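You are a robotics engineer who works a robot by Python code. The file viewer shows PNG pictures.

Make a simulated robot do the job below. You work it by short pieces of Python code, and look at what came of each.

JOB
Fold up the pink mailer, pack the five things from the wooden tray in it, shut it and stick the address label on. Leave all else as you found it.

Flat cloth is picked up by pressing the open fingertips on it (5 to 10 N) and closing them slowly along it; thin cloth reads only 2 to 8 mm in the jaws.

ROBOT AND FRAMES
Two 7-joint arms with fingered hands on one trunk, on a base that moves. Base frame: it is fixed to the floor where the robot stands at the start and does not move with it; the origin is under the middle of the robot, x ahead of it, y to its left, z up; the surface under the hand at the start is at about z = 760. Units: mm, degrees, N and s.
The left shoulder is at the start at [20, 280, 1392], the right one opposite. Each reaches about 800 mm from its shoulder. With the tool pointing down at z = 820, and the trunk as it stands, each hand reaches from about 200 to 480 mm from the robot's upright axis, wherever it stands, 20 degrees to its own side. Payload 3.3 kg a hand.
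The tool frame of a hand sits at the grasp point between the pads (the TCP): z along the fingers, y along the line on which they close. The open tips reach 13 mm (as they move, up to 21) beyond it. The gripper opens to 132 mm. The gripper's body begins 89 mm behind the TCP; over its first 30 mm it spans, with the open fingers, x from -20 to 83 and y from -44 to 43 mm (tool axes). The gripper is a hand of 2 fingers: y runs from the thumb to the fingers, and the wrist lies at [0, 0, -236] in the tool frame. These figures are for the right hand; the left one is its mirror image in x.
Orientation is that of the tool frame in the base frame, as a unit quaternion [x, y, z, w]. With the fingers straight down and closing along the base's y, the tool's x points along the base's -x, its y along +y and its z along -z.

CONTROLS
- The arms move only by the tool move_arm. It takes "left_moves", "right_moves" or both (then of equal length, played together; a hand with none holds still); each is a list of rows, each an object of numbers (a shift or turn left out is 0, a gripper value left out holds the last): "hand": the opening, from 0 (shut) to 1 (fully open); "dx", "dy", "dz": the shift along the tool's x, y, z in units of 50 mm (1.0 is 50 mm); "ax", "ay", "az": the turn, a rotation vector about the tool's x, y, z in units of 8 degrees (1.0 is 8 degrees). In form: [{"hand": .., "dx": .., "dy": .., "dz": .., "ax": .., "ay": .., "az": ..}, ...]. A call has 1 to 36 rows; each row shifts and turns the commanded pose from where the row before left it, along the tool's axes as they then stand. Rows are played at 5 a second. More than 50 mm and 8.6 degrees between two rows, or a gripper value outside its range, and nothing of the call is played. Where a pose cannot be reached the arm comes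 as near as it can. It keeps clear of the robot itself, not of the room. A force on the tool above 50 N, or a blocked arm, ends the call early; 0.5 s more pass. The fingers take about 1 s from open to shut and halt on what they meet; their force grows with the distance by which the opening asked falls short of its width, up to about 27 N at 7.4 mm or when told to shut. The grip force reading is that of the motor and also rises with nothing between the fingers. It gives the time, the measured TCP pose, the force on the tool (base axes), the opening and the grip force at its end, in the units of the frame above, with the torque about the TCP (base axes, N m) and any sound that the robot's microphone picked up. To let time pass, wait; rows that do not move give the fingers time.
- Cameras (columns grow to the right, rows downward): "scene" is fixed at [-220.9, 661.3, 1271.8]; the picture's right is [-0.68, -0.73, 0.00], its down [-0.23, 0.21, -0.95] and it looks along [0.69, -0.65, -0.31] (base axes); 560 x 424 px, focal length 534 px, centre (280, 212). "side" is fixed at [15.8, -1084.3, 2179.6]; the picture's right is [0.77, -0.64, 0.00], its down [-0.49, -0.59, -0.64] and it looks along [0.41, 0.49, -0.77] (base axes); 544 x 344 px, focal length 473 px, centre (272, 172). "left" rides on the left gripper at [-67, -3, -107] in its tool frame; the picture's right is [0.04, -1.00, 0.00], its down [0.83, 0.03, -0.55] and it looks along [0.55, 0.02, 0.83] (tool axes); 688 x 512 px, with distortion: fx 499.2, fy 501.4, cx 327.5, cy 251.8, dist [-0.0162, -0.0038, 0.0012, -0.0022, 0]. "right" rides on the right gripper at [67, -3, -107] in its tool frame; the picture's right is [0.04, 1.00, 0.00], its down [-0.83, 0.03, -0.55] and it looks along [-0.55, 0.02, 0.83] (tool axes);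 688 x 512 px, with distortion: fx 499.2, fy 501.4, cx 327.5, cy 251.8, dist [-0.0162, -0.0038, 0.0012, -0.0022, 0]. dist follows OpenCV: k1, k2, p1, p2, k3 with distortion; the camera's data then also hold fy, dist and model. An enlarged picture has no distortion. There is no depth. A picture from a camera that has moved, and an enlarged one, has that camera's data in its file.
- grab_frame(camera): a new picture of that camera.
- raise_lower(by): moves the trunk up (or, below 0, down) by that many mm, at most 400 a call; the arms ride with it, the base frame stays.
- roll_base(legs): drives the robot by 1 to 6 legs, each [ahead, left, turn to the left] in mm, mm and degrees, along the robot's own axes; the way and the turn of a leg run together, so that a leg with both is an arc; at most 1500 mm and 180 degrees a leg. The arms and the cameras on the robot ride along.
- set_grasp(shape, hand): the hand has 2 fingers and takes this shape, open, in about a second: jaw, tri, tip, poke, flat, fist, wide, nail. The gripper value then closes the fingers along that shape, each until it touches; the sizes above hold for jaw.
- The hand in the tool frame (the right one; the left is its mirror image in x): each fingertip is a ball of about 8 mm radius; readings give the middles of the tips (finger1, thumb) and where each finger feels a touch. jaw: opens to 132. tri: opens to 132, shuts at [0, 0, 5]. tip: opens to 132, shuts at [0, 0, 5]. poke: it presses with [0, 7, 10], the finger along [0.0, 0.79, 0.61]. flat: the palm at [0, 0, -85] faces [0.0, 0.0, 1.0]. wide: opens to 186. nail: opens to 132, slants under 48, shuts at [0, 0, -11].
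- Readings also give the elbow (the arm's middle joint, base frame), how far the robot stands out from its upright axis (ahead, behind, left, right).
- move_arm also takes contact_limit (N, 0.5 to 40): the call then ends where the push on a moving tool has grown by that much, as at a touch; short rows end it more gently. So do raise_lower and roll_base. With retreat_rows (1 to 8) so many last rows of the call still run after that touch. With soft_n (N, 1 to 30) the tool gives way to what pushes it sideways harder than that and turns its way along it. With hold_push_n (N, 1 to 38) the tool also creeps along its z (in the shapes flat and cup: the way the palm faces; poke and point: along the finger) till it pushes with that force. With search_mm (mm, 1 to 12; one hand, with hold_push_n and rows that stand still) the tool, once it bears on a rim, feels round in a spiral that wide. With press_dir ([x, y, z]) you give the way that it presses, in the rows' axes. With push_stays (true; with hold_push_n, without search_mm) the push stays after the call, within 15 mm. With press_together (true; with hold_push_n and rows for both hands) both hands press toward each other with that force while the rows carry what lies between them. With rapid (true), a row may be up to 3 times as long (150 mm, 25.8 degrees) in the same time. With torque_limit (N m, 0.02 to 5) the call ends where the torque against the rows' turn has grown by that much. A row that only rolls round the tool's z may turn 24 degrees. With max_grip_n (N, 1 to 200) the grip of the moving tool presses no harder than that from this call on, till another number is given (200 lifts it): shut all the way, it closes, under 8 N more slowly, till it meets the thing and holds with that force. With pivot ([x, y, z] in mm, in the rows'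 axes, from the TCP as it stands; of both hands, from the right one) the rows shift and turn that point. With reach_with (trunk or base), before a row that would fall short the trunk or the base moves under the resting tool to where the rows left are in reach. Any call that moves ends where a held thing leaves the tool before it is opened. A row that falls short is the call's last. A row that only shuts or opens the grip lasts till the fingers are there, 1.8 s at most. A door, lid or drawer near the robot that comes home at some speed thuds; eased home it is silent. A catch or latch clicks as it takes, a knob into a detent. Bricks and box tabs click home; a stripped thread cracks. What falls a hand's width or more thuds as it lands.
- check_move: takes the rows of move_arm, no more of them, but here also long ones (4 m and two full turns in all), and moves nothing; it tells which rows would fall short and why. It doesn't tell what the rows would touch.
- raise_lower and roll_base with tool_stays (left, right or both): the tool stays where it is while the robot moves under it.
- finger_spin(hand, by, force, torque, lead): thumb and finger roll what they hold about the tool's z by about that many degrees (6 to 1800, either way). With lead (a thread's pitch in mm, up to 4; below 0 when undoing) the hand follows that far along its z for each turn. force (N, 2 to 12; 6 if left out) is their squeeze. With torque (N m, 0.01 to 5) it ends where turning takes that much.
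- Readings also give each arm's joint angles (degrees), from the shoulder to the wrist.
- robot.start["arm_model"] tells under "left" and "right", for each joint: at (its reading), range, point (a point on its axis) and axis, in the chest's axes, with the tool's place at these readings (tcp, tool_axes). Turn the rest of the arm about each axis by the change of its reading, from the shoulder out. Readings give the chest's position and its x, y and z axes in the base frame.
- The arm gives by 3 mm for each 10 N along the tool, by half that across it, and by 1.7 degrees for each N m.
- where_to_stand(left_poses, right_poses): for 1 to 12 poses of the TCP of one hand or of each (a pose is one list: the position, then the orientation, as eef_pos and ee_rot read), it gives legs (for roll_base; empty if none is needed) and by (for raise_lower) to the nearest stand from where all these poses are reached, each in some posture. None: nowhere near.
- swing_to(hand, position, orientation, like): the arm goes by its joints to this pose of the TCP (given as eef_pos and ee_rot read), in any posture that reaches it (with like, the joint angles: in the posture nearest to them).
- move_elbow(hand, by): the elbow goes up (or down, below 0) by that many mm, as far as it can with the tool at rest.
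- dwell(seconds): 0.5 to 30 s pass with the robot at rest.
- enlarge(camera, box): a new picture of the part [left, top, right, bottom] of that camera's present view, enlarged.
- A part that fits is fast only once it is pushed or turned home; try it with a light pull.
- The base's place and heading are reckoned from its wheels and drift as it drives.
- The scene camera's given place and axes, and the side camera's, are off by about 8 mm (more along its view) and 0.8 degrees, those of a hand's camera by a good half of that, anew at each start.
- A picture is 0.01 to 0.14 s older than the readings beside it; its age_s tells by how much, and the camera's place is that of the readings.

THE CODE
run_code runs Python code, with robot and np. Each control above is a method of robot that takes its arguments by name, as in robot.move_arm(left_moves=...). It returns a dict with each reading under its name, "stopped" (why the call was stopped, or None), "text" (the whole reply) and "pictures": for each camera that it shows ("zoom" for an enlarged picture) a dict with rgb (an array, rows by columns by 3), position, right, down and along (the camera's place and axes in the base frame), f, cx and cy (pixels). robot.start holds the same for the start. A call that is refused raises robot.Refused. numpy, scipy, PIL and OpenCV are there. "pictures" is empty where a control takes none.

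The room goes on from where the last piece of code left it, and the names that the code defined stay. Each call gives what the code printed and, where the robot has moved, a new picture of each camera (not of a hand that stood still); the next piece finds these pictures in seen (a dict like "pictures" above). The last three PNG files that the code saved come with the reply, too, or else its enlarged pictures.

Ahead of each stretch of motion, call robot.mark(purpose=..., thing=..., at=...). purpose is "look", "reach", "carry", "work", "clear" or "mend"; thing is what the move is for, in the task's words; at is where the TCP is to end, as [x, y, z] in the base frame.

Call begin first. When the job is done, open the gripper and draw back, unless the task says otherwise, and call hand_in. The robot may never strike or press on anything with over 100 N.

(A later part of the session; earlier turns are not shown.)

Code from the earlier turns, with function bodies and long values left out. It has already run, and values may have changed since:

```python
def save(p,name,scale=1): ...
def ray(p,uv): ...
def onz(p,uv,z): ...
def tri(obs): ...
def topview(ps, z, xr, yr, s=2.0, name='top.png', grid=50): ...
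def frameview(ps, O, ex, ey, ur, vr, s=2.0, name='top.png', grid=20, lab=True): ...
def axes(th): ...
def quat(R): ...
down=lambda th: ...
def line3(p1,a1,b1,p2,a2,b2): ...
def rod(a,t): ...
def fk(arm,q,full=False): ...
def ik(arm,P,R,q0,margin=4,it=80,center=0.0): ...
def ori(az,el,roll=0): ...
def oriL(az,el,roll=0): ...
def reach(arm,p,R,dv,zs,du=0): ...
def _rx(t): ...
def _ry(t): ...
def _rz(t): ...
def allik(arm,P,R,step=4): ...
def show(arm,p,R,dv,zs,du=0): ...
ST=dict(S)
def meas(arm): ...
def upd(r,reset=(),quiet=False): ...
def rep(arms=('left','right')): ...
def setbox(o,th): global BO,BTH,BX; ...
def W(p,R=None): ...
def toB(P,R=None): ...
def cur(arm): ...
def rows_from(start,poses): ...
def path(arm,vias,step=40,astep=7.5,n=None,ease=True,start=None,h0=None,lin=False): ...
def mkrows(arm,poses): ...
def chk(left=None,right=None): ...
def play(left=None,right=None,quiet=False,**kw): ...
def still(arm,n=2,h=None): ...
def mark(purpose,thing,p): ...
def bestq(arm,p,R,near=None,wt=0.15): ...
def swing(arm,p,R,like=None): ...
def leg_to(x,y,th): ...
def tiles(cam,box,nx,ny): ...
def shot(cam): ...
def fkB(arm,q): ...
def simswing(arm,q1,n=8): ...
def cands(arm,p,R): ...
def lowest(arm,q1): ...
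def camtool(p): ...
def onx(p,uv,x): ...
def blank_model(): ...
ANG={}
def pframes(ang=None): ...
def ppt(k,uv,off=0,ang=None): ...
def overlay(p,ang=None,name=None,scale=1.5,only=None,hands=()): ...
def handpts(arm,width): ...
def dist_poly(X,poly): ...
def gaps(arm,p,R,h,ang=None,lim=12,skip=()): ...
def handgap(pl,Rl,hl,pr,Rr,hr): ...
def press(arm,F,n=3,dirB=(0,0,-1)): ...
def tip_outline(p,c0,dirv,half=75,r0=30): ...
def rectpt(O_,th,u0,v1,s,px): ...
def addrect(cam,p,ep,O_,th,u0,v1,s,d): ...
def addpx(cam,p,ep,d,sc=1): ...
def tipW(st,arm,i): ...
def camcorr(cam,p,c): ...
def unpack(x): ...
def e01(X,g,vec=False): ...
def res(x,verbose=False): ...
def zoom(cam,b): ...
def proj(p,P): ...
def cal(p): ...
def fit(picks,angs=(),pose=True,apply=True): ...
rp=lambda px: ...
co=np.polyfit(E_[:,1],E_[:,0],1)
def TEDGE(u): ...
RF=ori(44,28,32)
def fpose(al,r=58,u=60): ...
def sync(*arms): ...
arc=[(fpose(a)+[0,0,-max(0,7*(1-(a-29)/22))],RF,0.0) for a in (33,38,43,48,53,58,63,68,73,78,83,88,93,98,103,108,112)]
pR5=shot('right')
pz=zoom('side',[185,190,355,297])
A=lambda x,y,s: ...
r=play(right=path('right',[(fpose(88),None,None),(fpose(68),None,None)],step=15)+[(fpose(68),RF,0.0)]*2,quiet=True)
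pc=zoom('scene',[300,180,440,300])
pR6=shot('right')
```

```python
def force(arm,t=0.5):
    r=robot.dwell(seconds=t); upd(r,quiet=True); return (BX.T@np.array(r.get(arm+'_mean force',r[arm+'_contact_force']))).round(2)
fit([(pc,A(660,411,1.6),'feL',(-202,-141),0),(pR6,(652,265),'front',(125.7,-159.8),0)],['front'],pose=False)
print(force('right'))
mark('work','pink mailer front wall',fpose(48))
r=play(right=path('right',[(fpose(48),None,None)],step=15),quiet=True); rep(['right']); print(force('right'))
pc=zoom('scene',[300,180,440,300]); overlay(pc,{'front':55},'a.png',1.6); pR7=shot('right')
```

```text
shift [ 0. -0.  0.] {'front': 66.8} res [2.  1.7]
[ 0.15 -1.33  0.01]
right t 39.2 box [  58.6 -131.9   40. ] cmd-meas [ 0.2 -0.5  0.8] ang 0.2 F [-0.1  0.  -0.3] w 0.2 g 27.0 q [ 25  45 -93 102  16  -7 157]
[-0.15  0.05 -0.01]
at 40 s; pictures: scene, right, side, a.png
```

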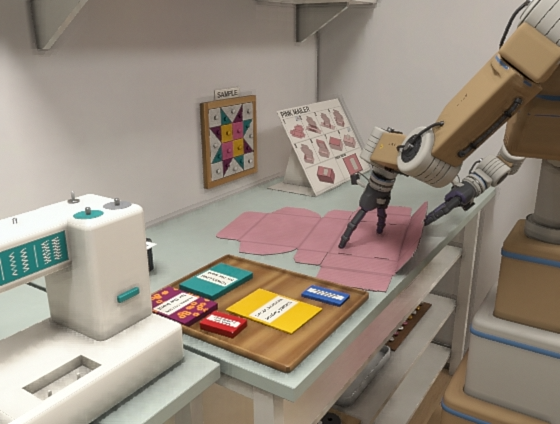

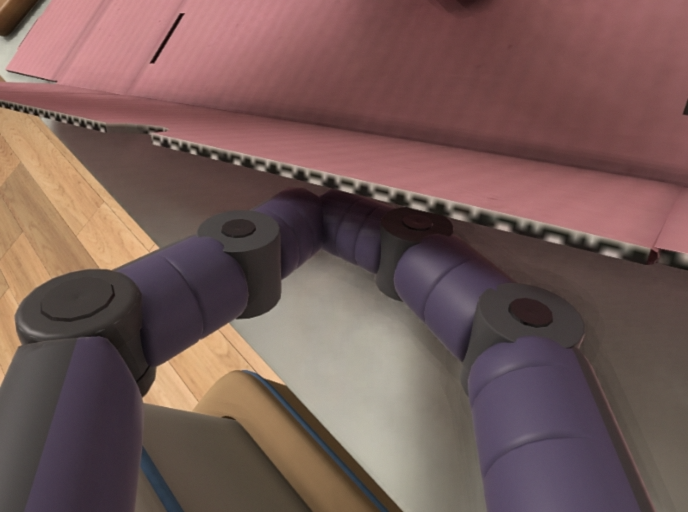

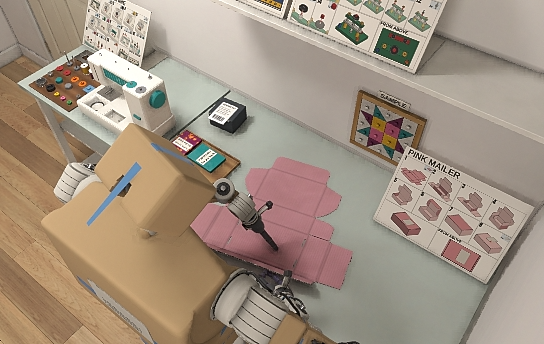

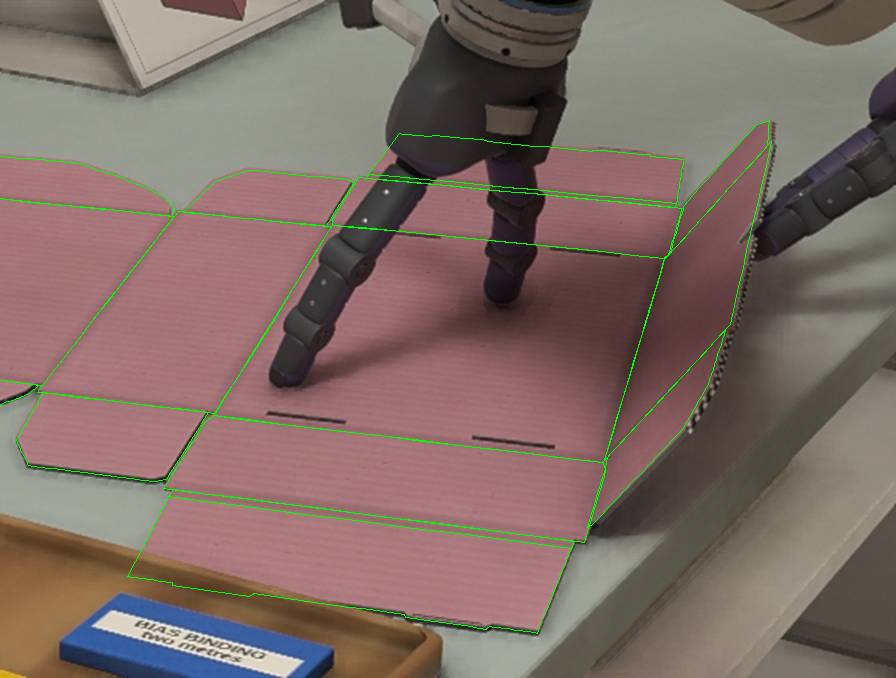

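```python
fit([(pc,A(689,430,1.6),'feL',(-202,-141),0),(pR7,(655,258),'front',(125.7,-159.8),0)],['front'],pose=False)
print(BO,BTH)
# table frame: origin on the table edge in front of the robot axis
TTH=13.5; te1,te2=axes(TTH); ax0=np.array([*ST['robot x, y, heading'][:2],762.6])
T0w=ax0+te2*((np.array([np.polyval(co,-500),-500,762.6])-ax0)@te2)
def toT(P): d=np.array(P)-T0w; return np.array([d@te1,d@te2,d[2]])
print('axis',toT(ax0),'box',toT(BO))
zs=tiles('side',[100,80,544,344],3,2)
frameview([cal(p) for p in zs],T0w,te1,te2,(-700,750),(-150,800),0.9,'a.png',grid=50)
pc=zoom('scene',[440,0,560,424]); save(pc,'b.png',1.5)
```

```text
shift [ 0. -0.  0.] {'front': 53.5} res [1.5 1.8]
[ 549.5380833  -390.94450851  762.6       ] 28.773225001387438
axis [  -0.         -256.78296546    0.        ] box [-19.09642114 156.53304303   0.        ]
at 40 s; pictures: a.png, b.png
```

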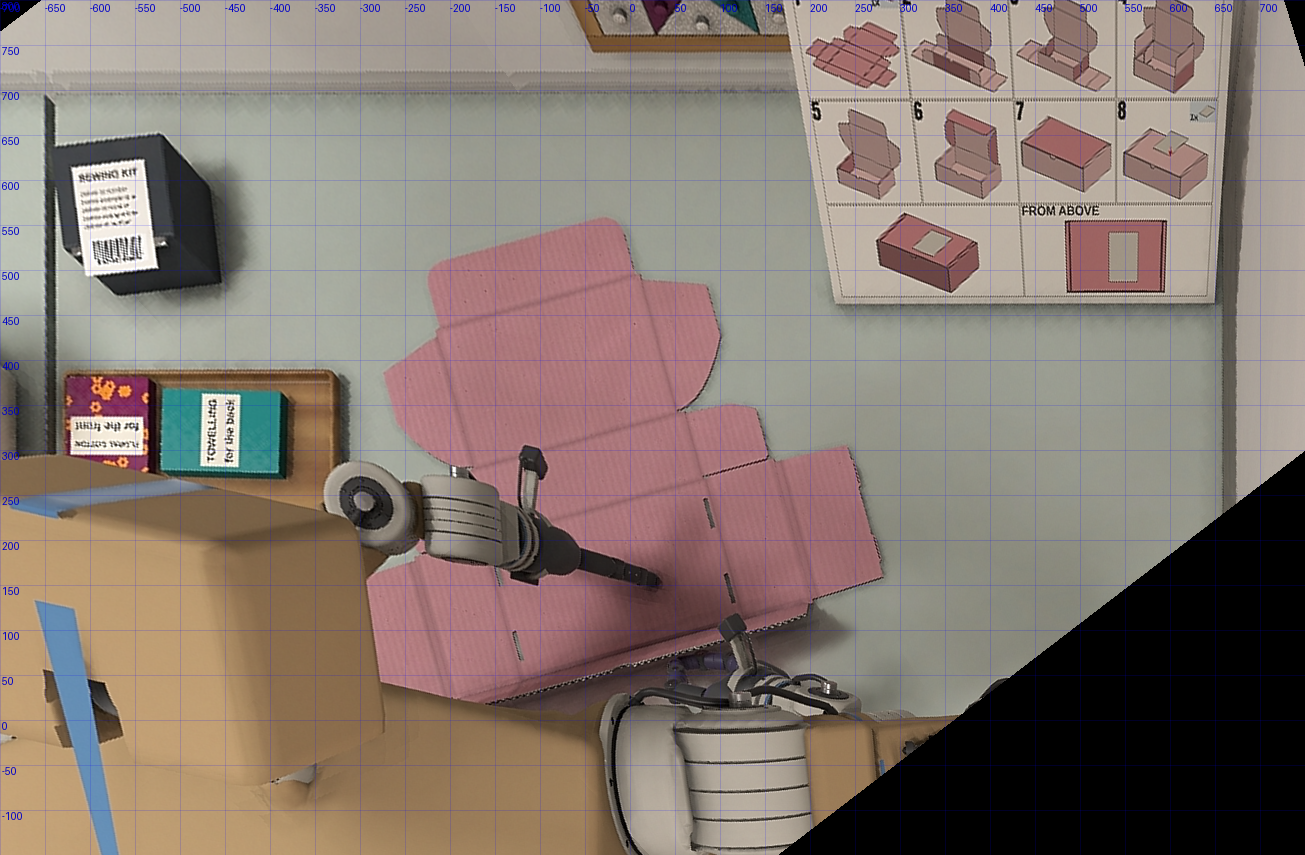

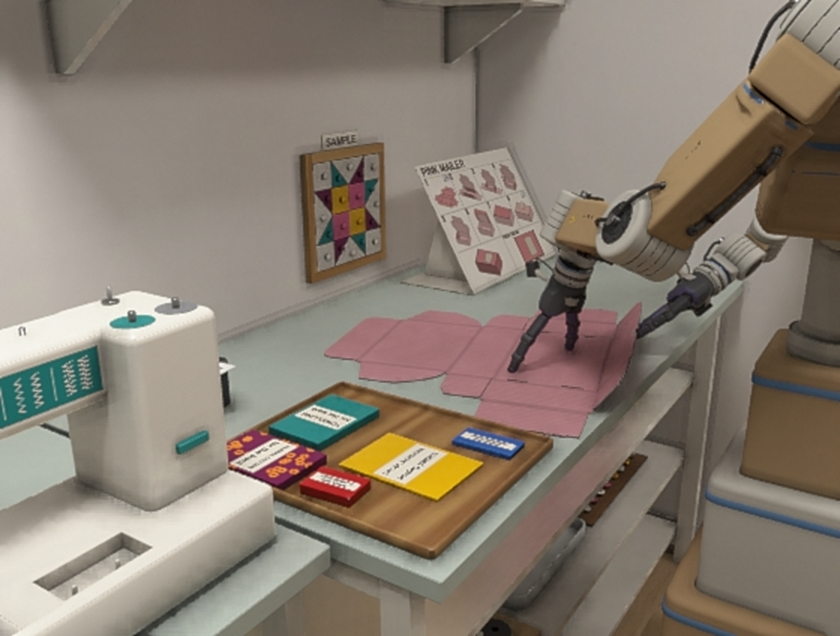

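```python
class Frame:
    def __init__(s,uT,vT,rot,dz=0): s.a=(uT,vT,rot,dz)
    def __enter__(s):
        s.o=(BO.copy(),BTH,list(ST['chest position'])); setbox(T0w+te1*s.a[0]+te2*s.a[1],TTH+s.a[2]); c=np.array(ST['chest position'],float); c[2]+=s.a[3]; ST['chest position']=c
    def __exit__(s,*a): setbox(s.o[0],s.o[1]); ST['chest position']=s.o[2]
def bpose(al,a,e,lag,h,sgn,u=106,r=70,key='back'):
    Rw=ori(90+a,e,sgn*90+lag); tip=np.array([0,sgn*(8.3+66*h),5.])
    pw=np.array([u,81.3+r,-10.3])-Rw@tip
    Rk,tk=pframes({'back':al})['back']; return Rk@pw+tk,Rk@Rw
for rot,dz in((-25,-60),(-30,-60)):
  with Frame(-5,125,rot,dz):
    for sgn in(1,-1):
        print('rot',rot,'dz',dz,'sgn',sgn)
        for al,a,e,lag,h in((5,15,24,0,0.3),(30,15,18,5,0.2),(60,15,8,10,0.1),(90,16,0,15,0.05),(120,16,-10,20,0.04),(152,16,-20,25,0.04)):
            p,R=bpose(al,a,e,lag,h,sgn); print(al,p.round(0),gaps('right',p,R,h,{'back':al},lim=8),bestq('right',p,R))
```

```text
rot -25 dz -60 sgn 1
5 [ 99. 148.  23.] {'back': (0.2, 'f2.5'), 'lid': (1.7, 'f2.2'), 'beR': (0.7, 'f1.5'), 'wingR': (1.9, 'f1.5'), 'table': (-11.0, 'f0.5')} (array([  58.,   34., -103.,   54.,   -2.,   46., -132.]), 40, array([445.,  47., 304.]))
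30 [104. 137.  46.] {'back': (0.2, 'f2.5'), 'lid': (3.4, 'f2.5'), 'beR': (4.0, 'f2.1'), 'wingR': (4.7, 'f2.3')} (array([  63.,   42., -117.,   74.,   18.,   28., -140.]), 30, array([483.,  51., 327.]))
60 [108. 113.  65.] {'back': (0.2, 'f2.5'), 'lid': (3.5, 'f2.5'), 'beR': (7.7, 'f2.2'), 'wingR': (-0.4, 'cam')} (array([ 16.,  31., -19.,  77., -55.,  13., 144.]), 28, array([495., -58., 209.]))
90 [110.  79.  73.] {'back': (0.2, 'f2.5'), 'lid': (3.5, 'f2.5'), 'wingR': (0.5, 'cam')} (array([ 10.,  37., -25.,  90., -42.,  14., 128.]), 42, array([528., -74., 214.]))
120 [111.  44.  64.] {'back': (0.2, 'f2.5'), 'lid': (1.8, 't2.5'), 'wingR': (5.3, 't2.4')} (array([  7.,  41., -32.,  98., -35.,  10., 108.]), 46, array([548., -81., 221.]))
152 [113.  14.  36.] {'back': (0.2, 'f2.5'), 'lid': (0.2, 't2.5'), 'beR': (7.8, 't2.3'), 'wingR': (1.9, 't2.4')} (array([ -4.,  32., -21., 105., -39.,  -6.,  76.]), 39, array([ 539., -136.,  194.]))
rot -25 dz -60 sgn -1
5 [ 99. 148.  23.] {'back': (0.2, 't2.5'), 'lid': (1.7, 't2.2'), 'beR': (0.7, 't1.5'), 'wingR': (1.9, 't1.5'), 'table': (-11.0, 't0.5')} (array([ 56.,  34., -95.,  53., -12.,  45.,  40.]), 51, array([446.,  44., 299.]))
30 [104. 137.  46.] {'back': (0.2, 't2.5'), 'lid': (3.4, 't2.5'), 'beR': (4.0, 't2.1'), 'wingR': (4.7, 't2.3')} (array([ 44.,  44., -76.,  74., -17.,  28.,  16.]), 67, array([503.,  20., 286.]))
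60 [108. 113.  65.] {'back': (0.2, 't2.5'), 'lid': (3.5, 't2.5'), 'beR': (7.7, 't2.2'), 'wingR': (6.9, 't2.3')} (array([ 27.,  45., -54.,  83., -23.,  24., -16.]), 61, array([530., -20., 255.]))
90 [110.  79.  73.] {'back': (0.2, 't2.5'), 'lid': (3.5, 't2.5'), 'wingR': (8.0, 't2.4')} (array([ 16.,  44., -42.,  92., -28.,  18., -44.]), 52, array([545., -51., 238.]))
120 [111.  44.  64.] {'back': (0.2, 't2.5'), 'lid': (1.8, 'f2.5'), 'wingR': (5.3, 'f2.4')} (array([  7.,  41., -32.,  98., -35.,  10., -72.]), 46, array([548., -81., 221.]))
152 [113.  14.  36.] {'back': (0.2, 't2.5'), 'lid': (0.2, 'f2.5'), 'beR': (7.8, 'f2.3'), 'wingR': (1.9, 'f2.4')} (array([  -4.,   32.,  -21.,  105.,  -39.,   -6., -104.]), 39, array([ 539., -136.,  194.]))
rot -30 dz -60 sgn 1
5 [ 99. 148.  23.] {'back': (0.2, 'f2.5'), 'lid': (1.7, 'f2.2'), 'beR': (0.7, 'f1.5'), 'wingR': (1.9, 'f1.5'), 'table': (-11.0, 'f0.5')} (array([  57.,   41., -106.,   66.,    5.,   36., -128.]), 41, array([471.,  85., 310.]))
30 [104. 137.  46.] {'back': (0.2, 'f2.5'), 'lid': (3.4, 'f2.5'), 'beR': (4.0, 'f2.1'), 'wingR': (4.7, 'f2.3')} (array([  59.,   47., -112.,   82.,   16.,   20., -144.]), 28, array([503.,  85., 324.]))
60 [108. 113.  65.] {'back': (0.2, 'f2.5'), 'lid': (3.5, 'f2.5'), 'beR': (7.7, 'f2.2'), 'wingR': (-0.4, 'cam')} (array([  7.,  27.,  -9.,  86., -55.,   7., 144.]), 28, array([508., -53., 191.]))
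90 [110.  79.  73.] {'back': (0.2, 'f2.5'), 'lid': (3.5, 'f2.5'), 'wingR': (0.5, 'cam')} (array([  2.,  35., -20.,  97., -39.,   8., 128.]), 44, array([545., -59., 204.]))
120 [111.  44.  64.] {'back': (0.2, 'f2.5'), 'lid': (1.8, 't2.5'), 'wingR': (5.3, 't2.4')} (array([ -3.,  34., -20., 103., -39.,   2., 104.]), 41, array([554., -78., 200.]))
152 [113.  14.  36.] {'back': (0.2, 'f2.5'), 'lid': (0.2, 't2.5'), 'beR': (7.8, 't2.3'), 'wingR': (1.9, 't2.4')} (array([-13.,  19.,  -7., 108., -48., -14.,  68.]), 36, array([ 524., -155.,  172.]))
rot -30 dz -60 sgn -1
5 [ 99. 148.  23.] {'back': (0.2, 't2.5'), 'lid': (1.7, 't2.2'), 'beR': (0.7, 't1.5'), 'wingR': (1.9, 't1.5'), 'table': (-11.0, 't0.5')} (array([ 49.,  41., -83.,  65., -17.,  35.,  36.]), 63, array([479.,  72., 290.]))
30 [104. 137.  46.] {'back': (0.2, 't2.5'), 'lid': (3.4, 't2.5'), 'beR': (4.0, 't2.1'), 'wingR': (4.7, 't2.3')} (array([ 32.,  46., -61.,  82., -21.,  19.,  12.]), 62, array([526.,  39., 267.]))
60 [108. 113.  65.] {'back': (0.2, 't2.5'), 'lid': (3.5, 't2.5'), 'beR': (7.7, 't2.2'), 'wingR': (6.9, 't2.3')} (array([ 15.,  43., -39.,  90., -27.,  16., -20.]), 54, array([547.,  -8., 234.]))
90 [110.  79.  73.] {'back': (0.2, 't2.5'), 'lid': (3.5, 't2.5'), 'wingR': (8.0, 't2.4')} (array([  5.,  40., -28.,  98., -31.,  10., -48.]), 46, array([556., -43., 217.]))
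120 [111.  44.  64.] {'back': (0.2, 't2.5'), 'lid': (1.8, 'f2.5'), 'wingR': (5.3, 'f2.4')} (array([ -3.,  34., -20., 103., -39.,   2., -76.]), 41, array([554., -78., 200.]))
152 [113.  14.  36.] {'back': (0.2, 't2.5'), 'lid': (0.2, 'f2.5'), 'beR': (7.8, 'f2.3'), 'wingR': (1.9, 'f2.4')} (array([ -13.,   19.,   -7.,  108.,  -48.,  -14., -112.]), 36, array([ 524., -155.,  172.]))
at 40 s; pictures: none, as the robot has not moved
```

```python
with Frame(-5,122,-25,0):
    for al,a,e,lag,h in((5,15,24,0,0.3),(5,12,22,0,0.3),(30,15,18,5,0.2),(90,16,0,15,0.05),(152,16,-20,25,0.04)):
        p,R=bpose(al,a,e,lag,h,-1); print(al,bestq('right',p,R))
pB,RB=cur('left'); tipmid=pB+RB@[0,0,5]
RV=oriL(-28,87); pV=tipmid-RV@[0,0,5]
c0=toT(BO); rot0=BTH-TTH
def dragposes(pV,RV,c0,rot0,c1,rot1,n):
    out=[]
    for t in np.linspace(0,1,n+1)[1:]:
        s=t*t*(3-2*t); s2=min(1,1.3*s)
        with Frame(c0[0]+(c1[0]-c0[0])*s2,c0[1]+(c1[1]-c0[1])*s2,rot0+(rot1-rot0)*s): Pw=W(pV,RV)
        out.append(toB(*Pw)+(1.0,))
    return out
pl=path('left',[(pV,RV,1.0)],astep=5)+dragposes(pV,RV,c0,rot0,(-5,120),-25,12)
chk(left=pl)
# where the right hand waits: right of the turned blank, already in the hooking attitude
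with Frame(-5,120,-25):
    p,R=bpose(5,14,24,0,0.3,-1); pw=p-R[:,2]*135+[0,0,35]; PW=W(pw,R); print(pw,bestq('right',pw,R))
pw,Rw=toB(*PW); print(pw,toT(PW[0]),cur('right')[0])
pr=path('right',[([85,-165,75],None,0),([170,-130,125],None,0.2),(pw,Rw,0.3)],astep=8.2)
print(len(pr),[gaps('right',*x,lim=10) for x in pr]); chk(right=pr)
```

```text
5 (array([  49.,   18., -100.,   19.,   -1.,   62.,   44.]), 17, array([372.,  12., 313.]))
5 (array([ 47.,  20., -97.,  23.,   1.,  60.,  44.]), 21, array([387.,  11., 309.]))
30 (array([ 45.,  36., -89.,  57.,  -3.,  37.,  20.]), 55, array([465.,  20., 326.]))
90 (array([ 26.,  43., -67.,  78.,  -8.,  28., -40.]), 66, array([523., -28., 302.]))
152 (array([   1.,   34.,  -37.,   91.,  -26.,    4., -108.]), 53, array([ 533., -115.,  258.]))
left_moves 17 left hand would fall short: row 14, 15 (row 14: the arm would meet the robot's body; short by 2.0 mm and 4.0 degrees; the last pose is in reach with the trunk moved by -50.0 mm; with reach_with the robot looks for a place from which the rows are in reach)
left fingertips at the last pose, as now bent (base frame): [[587.0, -336.0, 763.0], [492.0, -450.0, 763.0]]
[219.00749484 172.71262895 115.59137277] (array([ 54.,  51., -86.,  59., -27.,  54.,  28.]), 57, array([525.,  39., 387.]))
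[282.71838029 -48.75512804 115.59137277] [266.47970902 183.97423376 115.59137277] [  58.76104173 -132.4523157    40.80024322]
22 [{}, {}, {}, {}, {}, {}, {}, {}, {}, {}, {}, {}, {}, {}, {}, {}, {}, {}, {}, {}, {}, {}]
right_moves 22 every row is in reach
right fingertips at the last pose, as now bent (base frame): [[641.0, -657.0, 880.0], [642.0, -663.0, 871.0]]
at 40 s; pictures: scene, side
```

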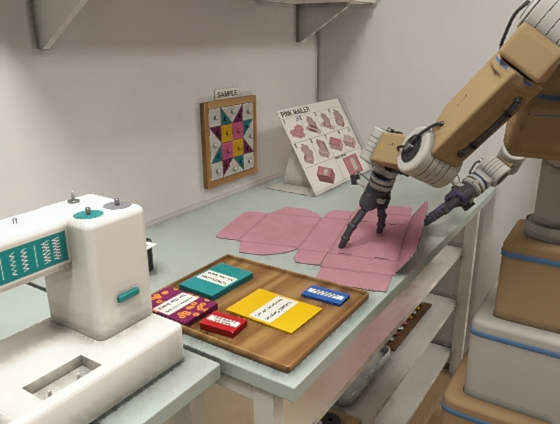

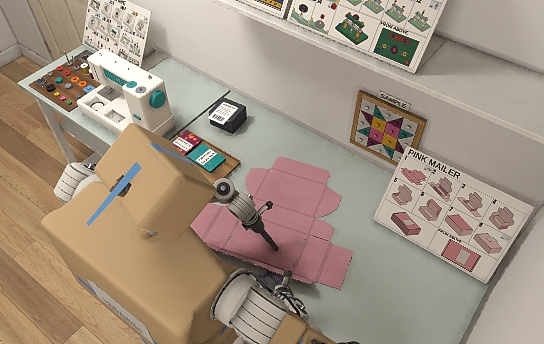

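```python
RV=oriL(-28,83); pV=tipmid-RV@[0,0,5]
pl=path('left',[(pV,RV,1.0)],astep=4)+dragposes(pV,RV,c0,rot0,(-5,122),-25,13)
chk(left=pl)
mark('reach','pink mailer back wall',pw)
r=play(right=pr,quiet=True); rep(['right']); sync('right')
```

```text
left_moves 18 every row is in reach
left fingertips at the last pose, as now bent (base frame): [[589.0, -336.0, 763.0], [494.0, -449.0, 763.0]]
right t 44.6 box [283.4 -49.2 113.8] cmd-meas [-0.6  0.5  1.8] ang 0.4 F [ 0.3 -0.1  0. ] w 38.0 g 0.0 q [  63   52 -114   63    9   53   53]
at 45 s; pictures: scene, right, side
```

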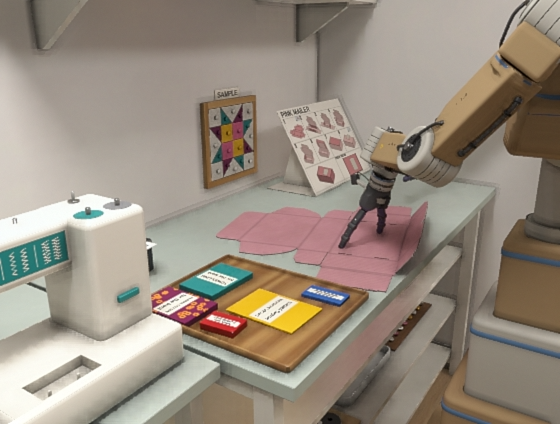

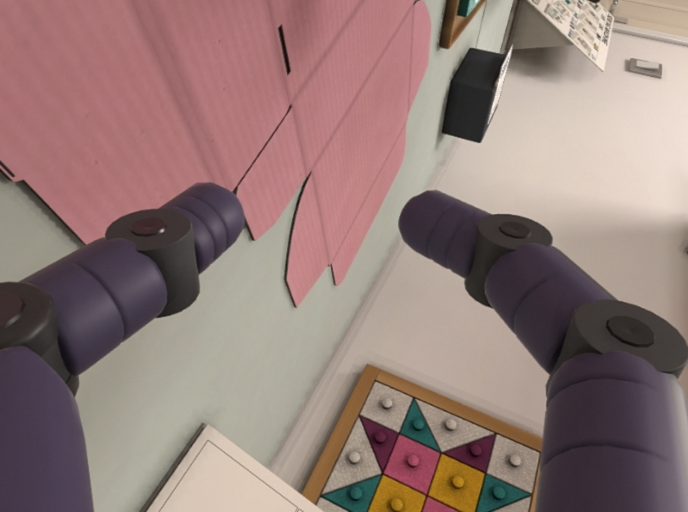

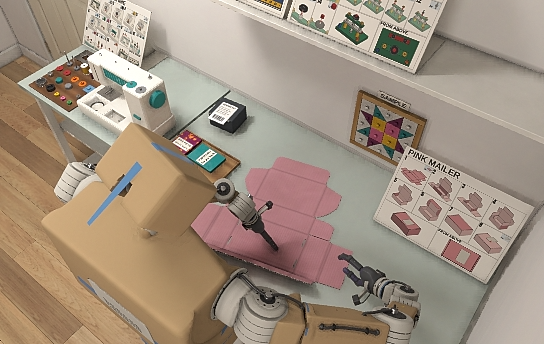

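```python
sync('left')
pB,RB=cur('left'); tipmid=pB+RB@[0,0,5]; pV=tipmid-RV@[0,0,5]
pl=path('left',[(pV,RV,1.0)],astep=4)+dragposes(pV,RV,c0,rot0,(-5,122),-25,13)
mark('work','pink mailer',pl[-1][0])
r=play(left=pl,hold_push_n=7); rep(['left']); print(r.get('left_touch'))
setbox(T0w+te1*-5+te2*122,TTH-25); rep()
pz=zoom('side',[180,165,390,320]); overlay(pz,None,'a.png',2.2)
pc=zoom('scene',[260,180,490,310]); overlay(pc,None,'b.png',2)
```

```text
left joints allow a turn about the tool's z of: [300.0, -30.0]
left t 48.6 box [-1.5 -6.4 12.8] cmd-meas [0. 0. 0.] ang 0.0 F [1.9 2.4 8. ] w 131.2 g 0.0 q [ 47 -11 -46  42 -63 -60 140]
[[1.2, 75.8, 11.5], [3.0, -76.6, 12.9]]
left t 48.6 box [-24.4  19.5  12.8] cmd-meas [0. 0. 0.] ang 0.0 F [-0.1  3.   8. ] w 131.2 g 0.0 q [ 47 -11 -46  42 -63 -60 140]
right t 48.6 box [221.1 169.6 113.7] cmd-meas [-0.5  1.3  0.1] ang 0.3 F [-0.3  0.5  0.1] w 38.0 g 0.0 q [  63   53 -114   64    9   53   53]
at 49 s; pictures: scene, left, side, a.png, b.png
```

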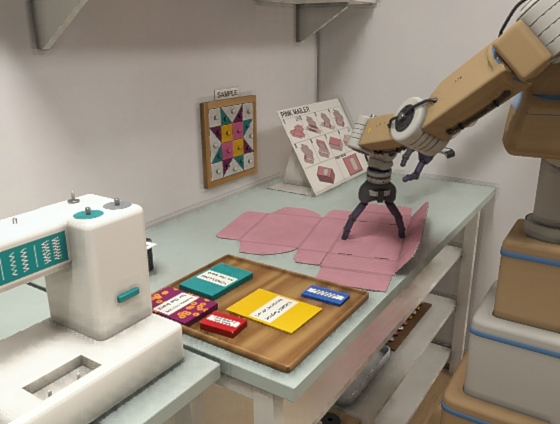

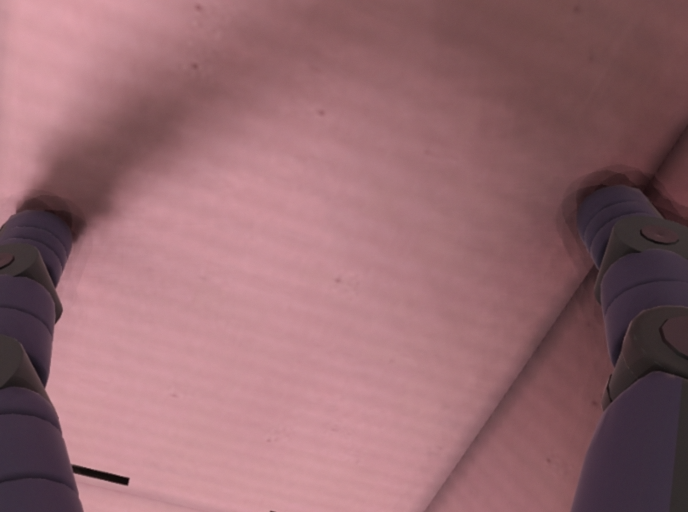

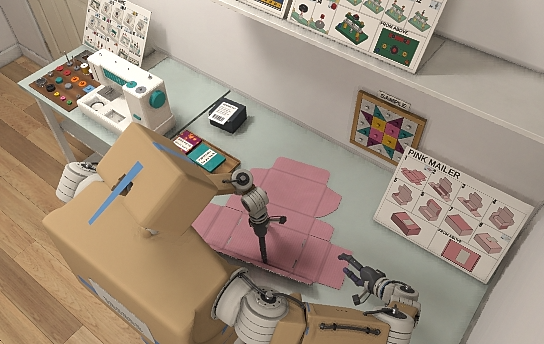

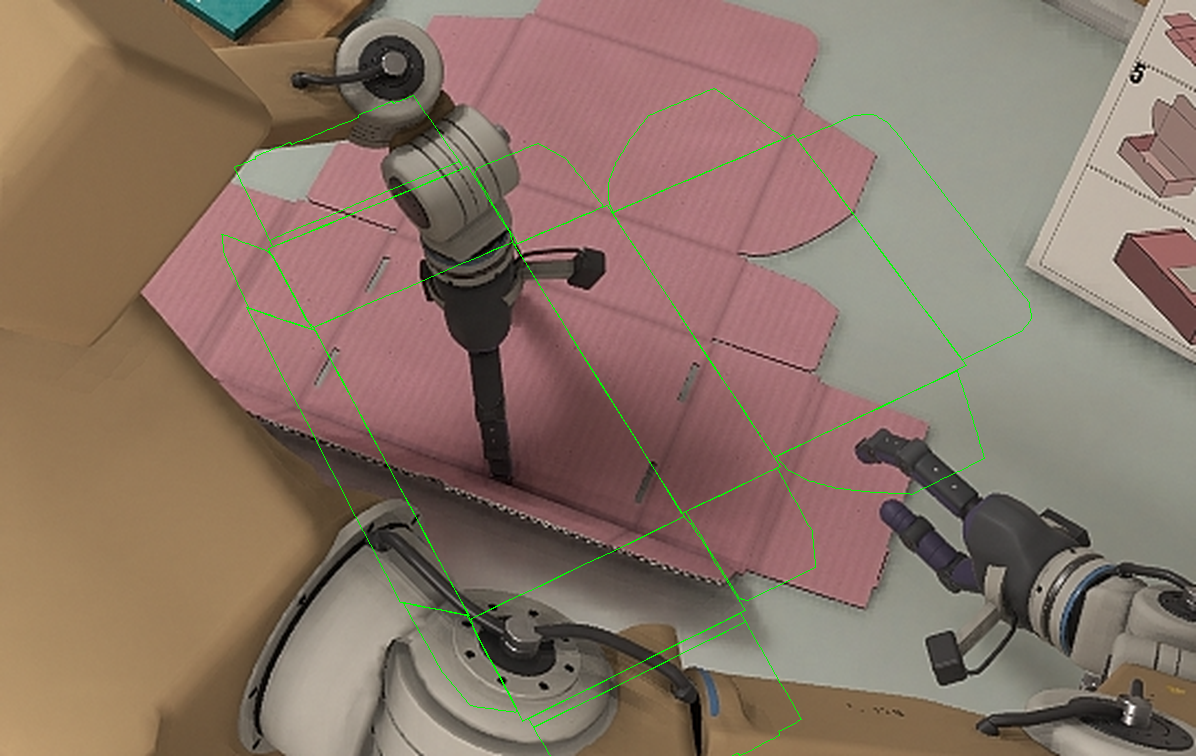

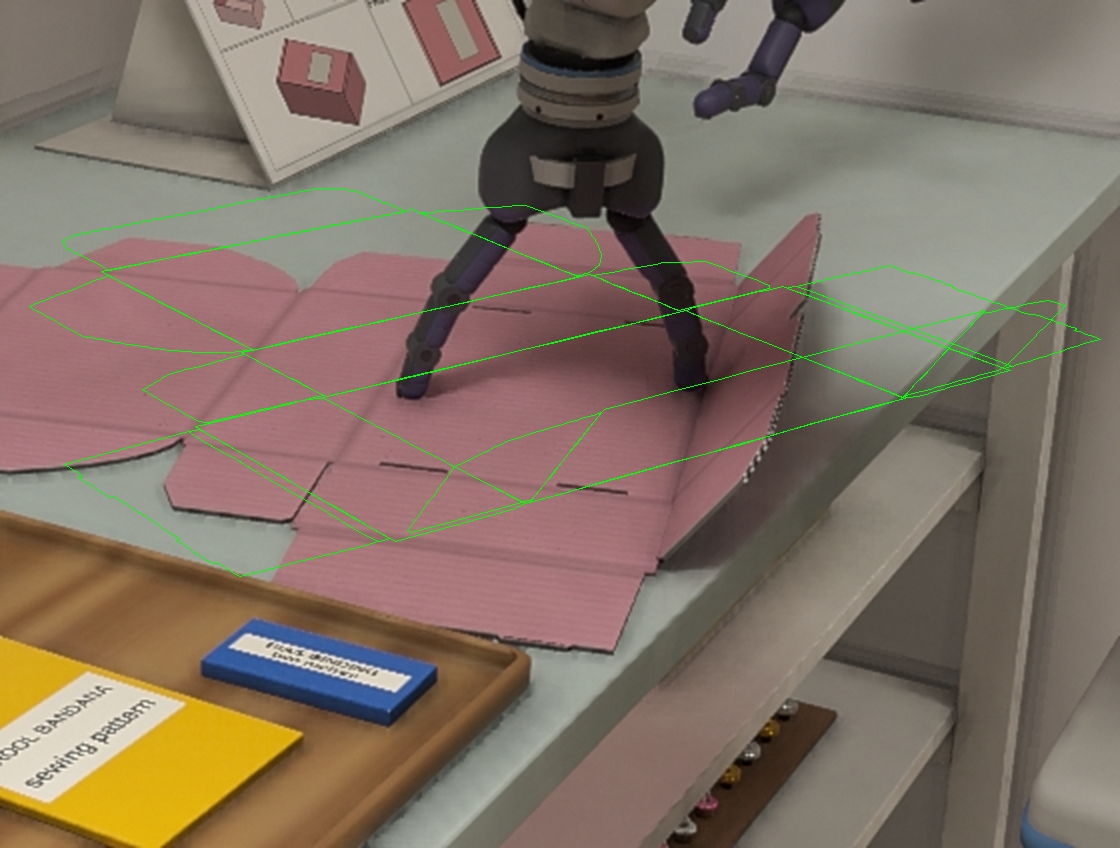

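```python
setbox([549.5,-390.9,762.6],28.77)
fit([(pz,A(688,382,2.2),'base',(121.9,43.3)),(pz,A(377,274,2.2),'base',(-121.9,43.3)),(pz,A(326,367,2.2),'base',(-121.9,-43.3)),(pz,A(876,155,2.2),'wingR',(186,288.8)),(pz,A(865,606,2.2),'inR',(289.1,-76)),(pc,A(413,468,2),'base',(-121.9,43.3)),(pc,A(615,649,2),'inL',(-289.1,-76)),(pc,A(746,481,2),'feL',(-202,-141),0)],['front'])
def wallpinch(key,uv,zflat,yflat,ang=None):
    Rk,tk=pframes(ang)[key]; z=np.array(zflat,float); z/=np.linalg.norm(z); y=np.array(yflat,float); y-=z*(y@z); y/=np.linalg.norm(y)
    R=Rk@np.array([np.cross(y,z),y,z]).T
    return ppt(key,uv,0,ang)-R[:,2]*5,R
c0=toT(BO); rot0=BTH-TTH
for a in(28,38):
    p,R=wallpinch('front',(-28,-141),(np.cos(np.radians(a)),np.sin(np.radians(a)),0),(0,0,1))
    print(a,p.round(0),gaps('left',p,R,0.3),bestq('left',p,R))
    pre=p-R[:,2]*10+ (ppt('front',(0,-160))-ppt('front',(0,-120)))
    pl=path('left',[([-10,-15,55],None,0.8),([-30,-95,108],None,0.45),(pre,R,0.3),(p,R,0.3)],astep=8.2)
    pl=path('left',[([-6,-10,50],None,0.8),([-25,-85,105],R,0.4),(pre,R,0.3),(p,R,0.3)],astep=8.2)
    print([gaps('left',*x,lim=6) for x in pl])
    chk(left=pl+[(x[0],x[1],0.3) for x in dragposes(p,R,c0,rot0,(-5,122),-28,10)])
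```

```text
shift [-0.1 -0.2  0. ] {'front': 51.9} res [0.4 0.4 0.7 1.1 0.9 0.3 0.9 1. ]
28 [ -32. -120.   48.] {'front': (6.1, 'clip'), 'feL': (2.3, 'clip')} (array([ 23.,  34., -96.,  96.,  25.,  -5.,  80.]), 48, array([-468., -189.,  273.]))
[{}, {}, {}, {}, {}, {}, {}, {}, {}, {}, {}, {}, {}, {}, {'feL': (2.3, 'clip')}]
left_moves 25 every row is in reach
left fingertips at the last pose, as now bent (base frame): [[466.0, -370.0, 852.0], [354.0, -339.0, 761.0]]
38 [ -32. -120.   48.] {} (array([  24.,   32., -100.,  103.,   32.,  -23.,   76.]), 41, array([-457., -185.,  269.]))
[{}, {}, {}, {}, {}, {}, {}, {}, {}, {}, {}, {}, {}, {}]
left_moves 24 every row is in reach
left fingertips at the last pose, as now bent (base frame): [[466.0, -370.0, 851.0], [354.0, -340.0, 761.0]]
at 49 s; pictures: scene, side
```

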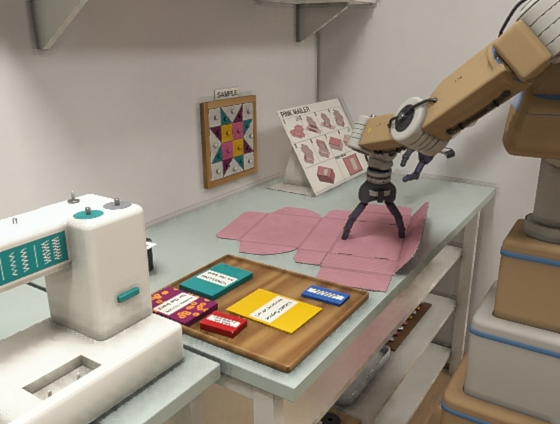

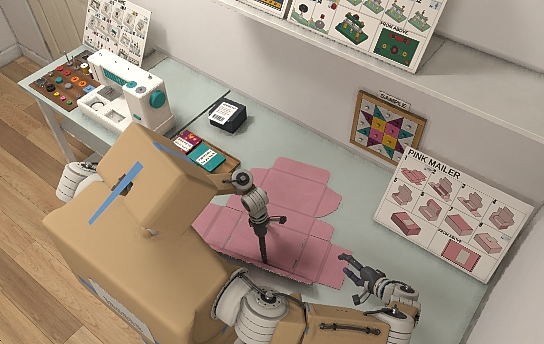

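```python
a=36
pP,RP=wallpinch('front',(-28,-141),(np.cos(np.radians(a)),np.sin(np.radians(a)),0),(0,0,1))
pre=pP-RP[:,2]*10+(ppt('front',(0,-160))-ppt('front',(0,-122)))
sync('left')
pl=path('left',[([-6,-8,55],None,0.6),([-25,-85,112],RP,0.3),(pre,RP,0.3)],astep=8.2)
lag=[(p,R,pl[max(0,i-3)][2] if i>=3 else 1.0) for i,(p,R,h) in enumerate(pl)]
print([gaps('left',*x,lim=6) for x in lag])
mark('reach','pink mailer front wall',pP)
r=play(left=pl,quiet=True); rep(['left']); sync('left')
if r['left_width']<50 and not r['stopped']:
    r=play(left=path('left',[(pP,RP,0.22)],step=20),quiet=True); rep(['left']); sync('left')
    pL4=shot('left'); overlay(pL4,None,'a.png',1.2)
```

```text
[{}, {}, {}, {}, {}, {}, {}, {}, {}, {}, {}, {}, {}, {}]
left t 51.8 box [ -42.7 -149.7   79.1] cmd-meas [2.6 2.6 3.7] ang 0.9 F [-0.5 -0.1  0.2] w 39.7 g 0.1 q [  6  35 -80 114  21 -23  62]
left t 53.2 box [ -31.1 -120.2   48.1] cmd-meas [-0.9  0.2  0.2] ang 0.3 F [ 0.1 -0.3  0. ] w 28.3 g 0.0 q [ 10  32 -79 104  19 -19  68]
at 53 s; pictures: scene, left, side, a.png
```

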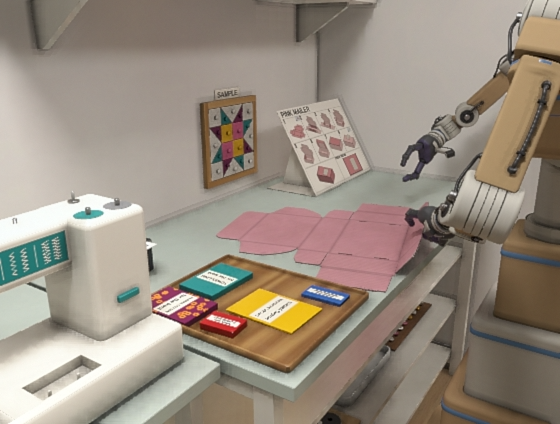

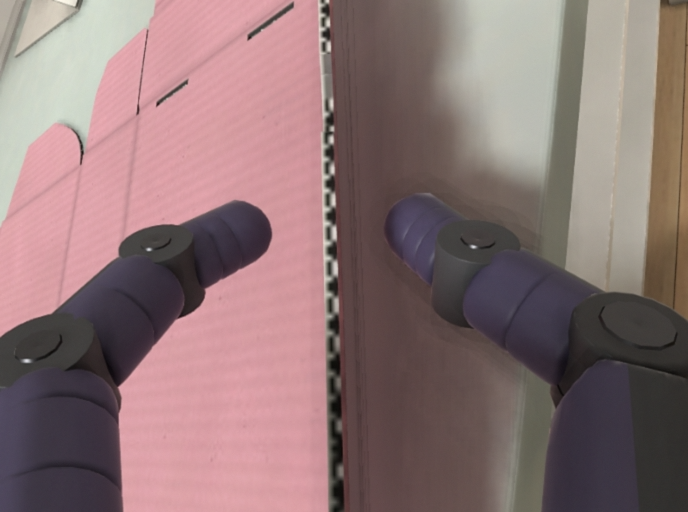

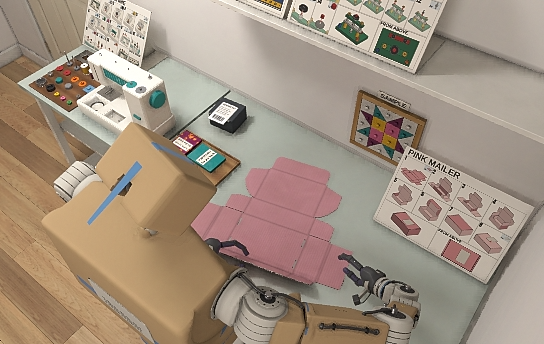

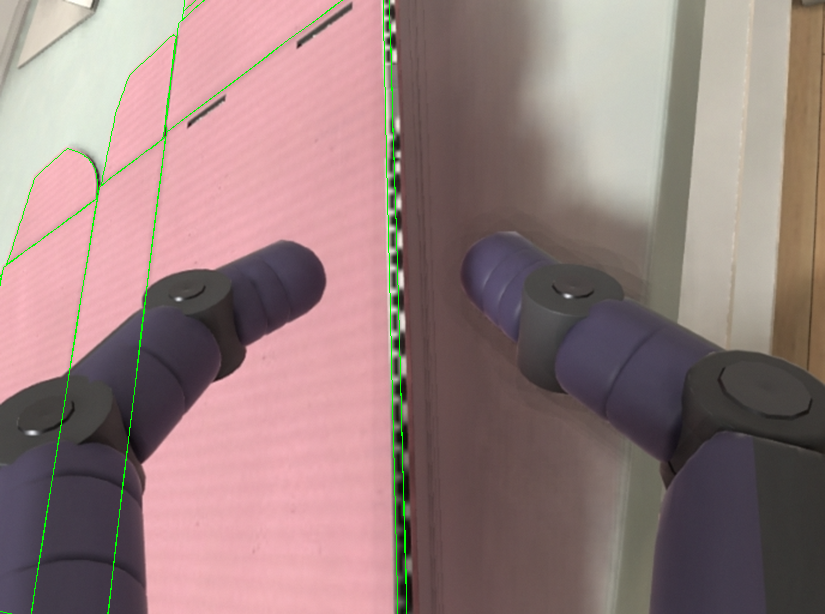

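```python
mark('work','pink mailer front wall',pP)
r=play(left=still('left',1,0.0),max_grip_n=20,quiet=True); rep(['left']); print(r['left_fingertips'],r.get('left_touch'))
if r['left_grasp_force']<12:
    r=play(left=still('left',2,0.0),quiet=True); rep(['left']); print(r['left_fingertips'],r.get('left_touch'))
```

```text
left t 54.7 box [ -31.3 -120.4   47.9] cmd-meas [0.2 0.1 0.2] ang 0.0 F [ 0.1  0.3 -0.1] w 0.6 g 19.5 q [ 10  32 -79 104  19 -19  68]
[[0.9, 6.6, 5.3], [-0.4, -6.8, 3.7]] [[-0.1, 0.9, 4.9], [-0.4, -2.4, 4.2]]
at 55 s; pictures: scene, left, side
```

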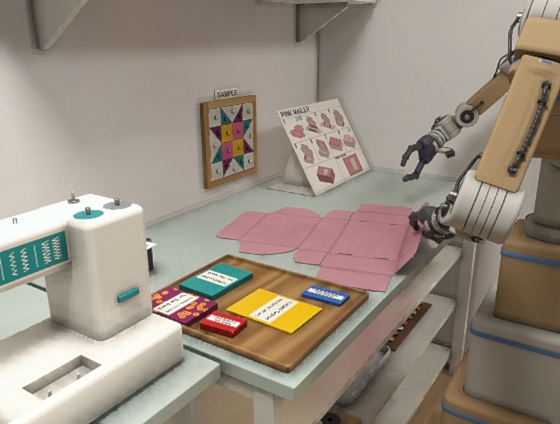

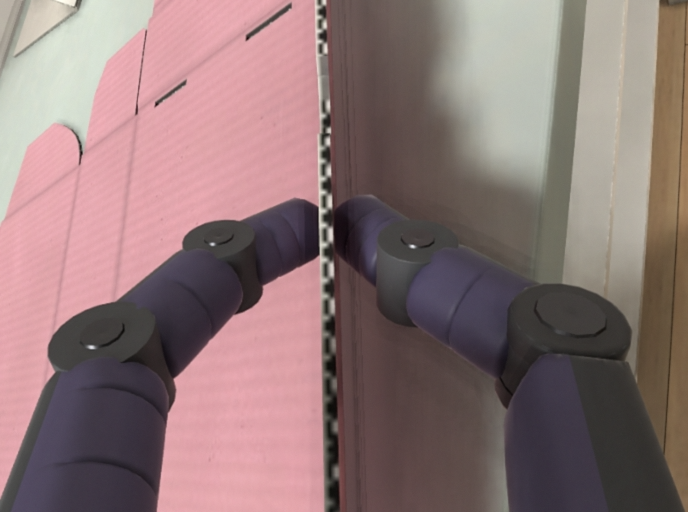

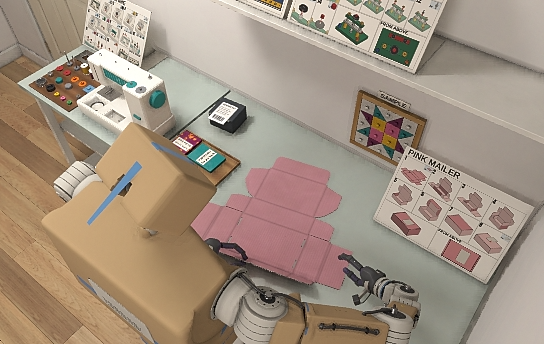

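```python
pq,Rq=cur('left')
dp=dragposes(pq,Rq,c0,rot0,(-5,120),-26,13)
pl=[(p+[0,0,min(8,3*(i+1))],R,0.0) for i,(p,R,h) in enumerate(dp)]
mark('carry','pink mailer',pl[-1][0])
r=play(left=pl,quiet=True); print(r['stopped']); setbox(T0w+te1*-5+te2*120,TTH-26); rep()
pz=zoom('side',[180,165,390,320]); overlay(pz,None,'a.png',2.2)
pc=zoom('scene',[260,180,490,310]); overlay(pc,None,'b.png',2)
```

```text
None
left t 57.7 box [ -34.2 -120.6   55.7] cmd-meas [3.1 0.3 0.4] ang 0.3 F [ 1.9 -0.5  0.3] w 0.7 g 19.9 q [ 39  43 -84  89 -26  22  72]
right t 57.7 box [216.6 176.7 114.1] cmd-meas [ 0.1 -0.1 -0.3] ang 0.4 F [-0.2 -0.2 -0.3] w 38.0 g 0.0 q [  63   53 -114   64    9   54   53]
at 58 s; pictures: scene, left, side, a.png, b.png
```

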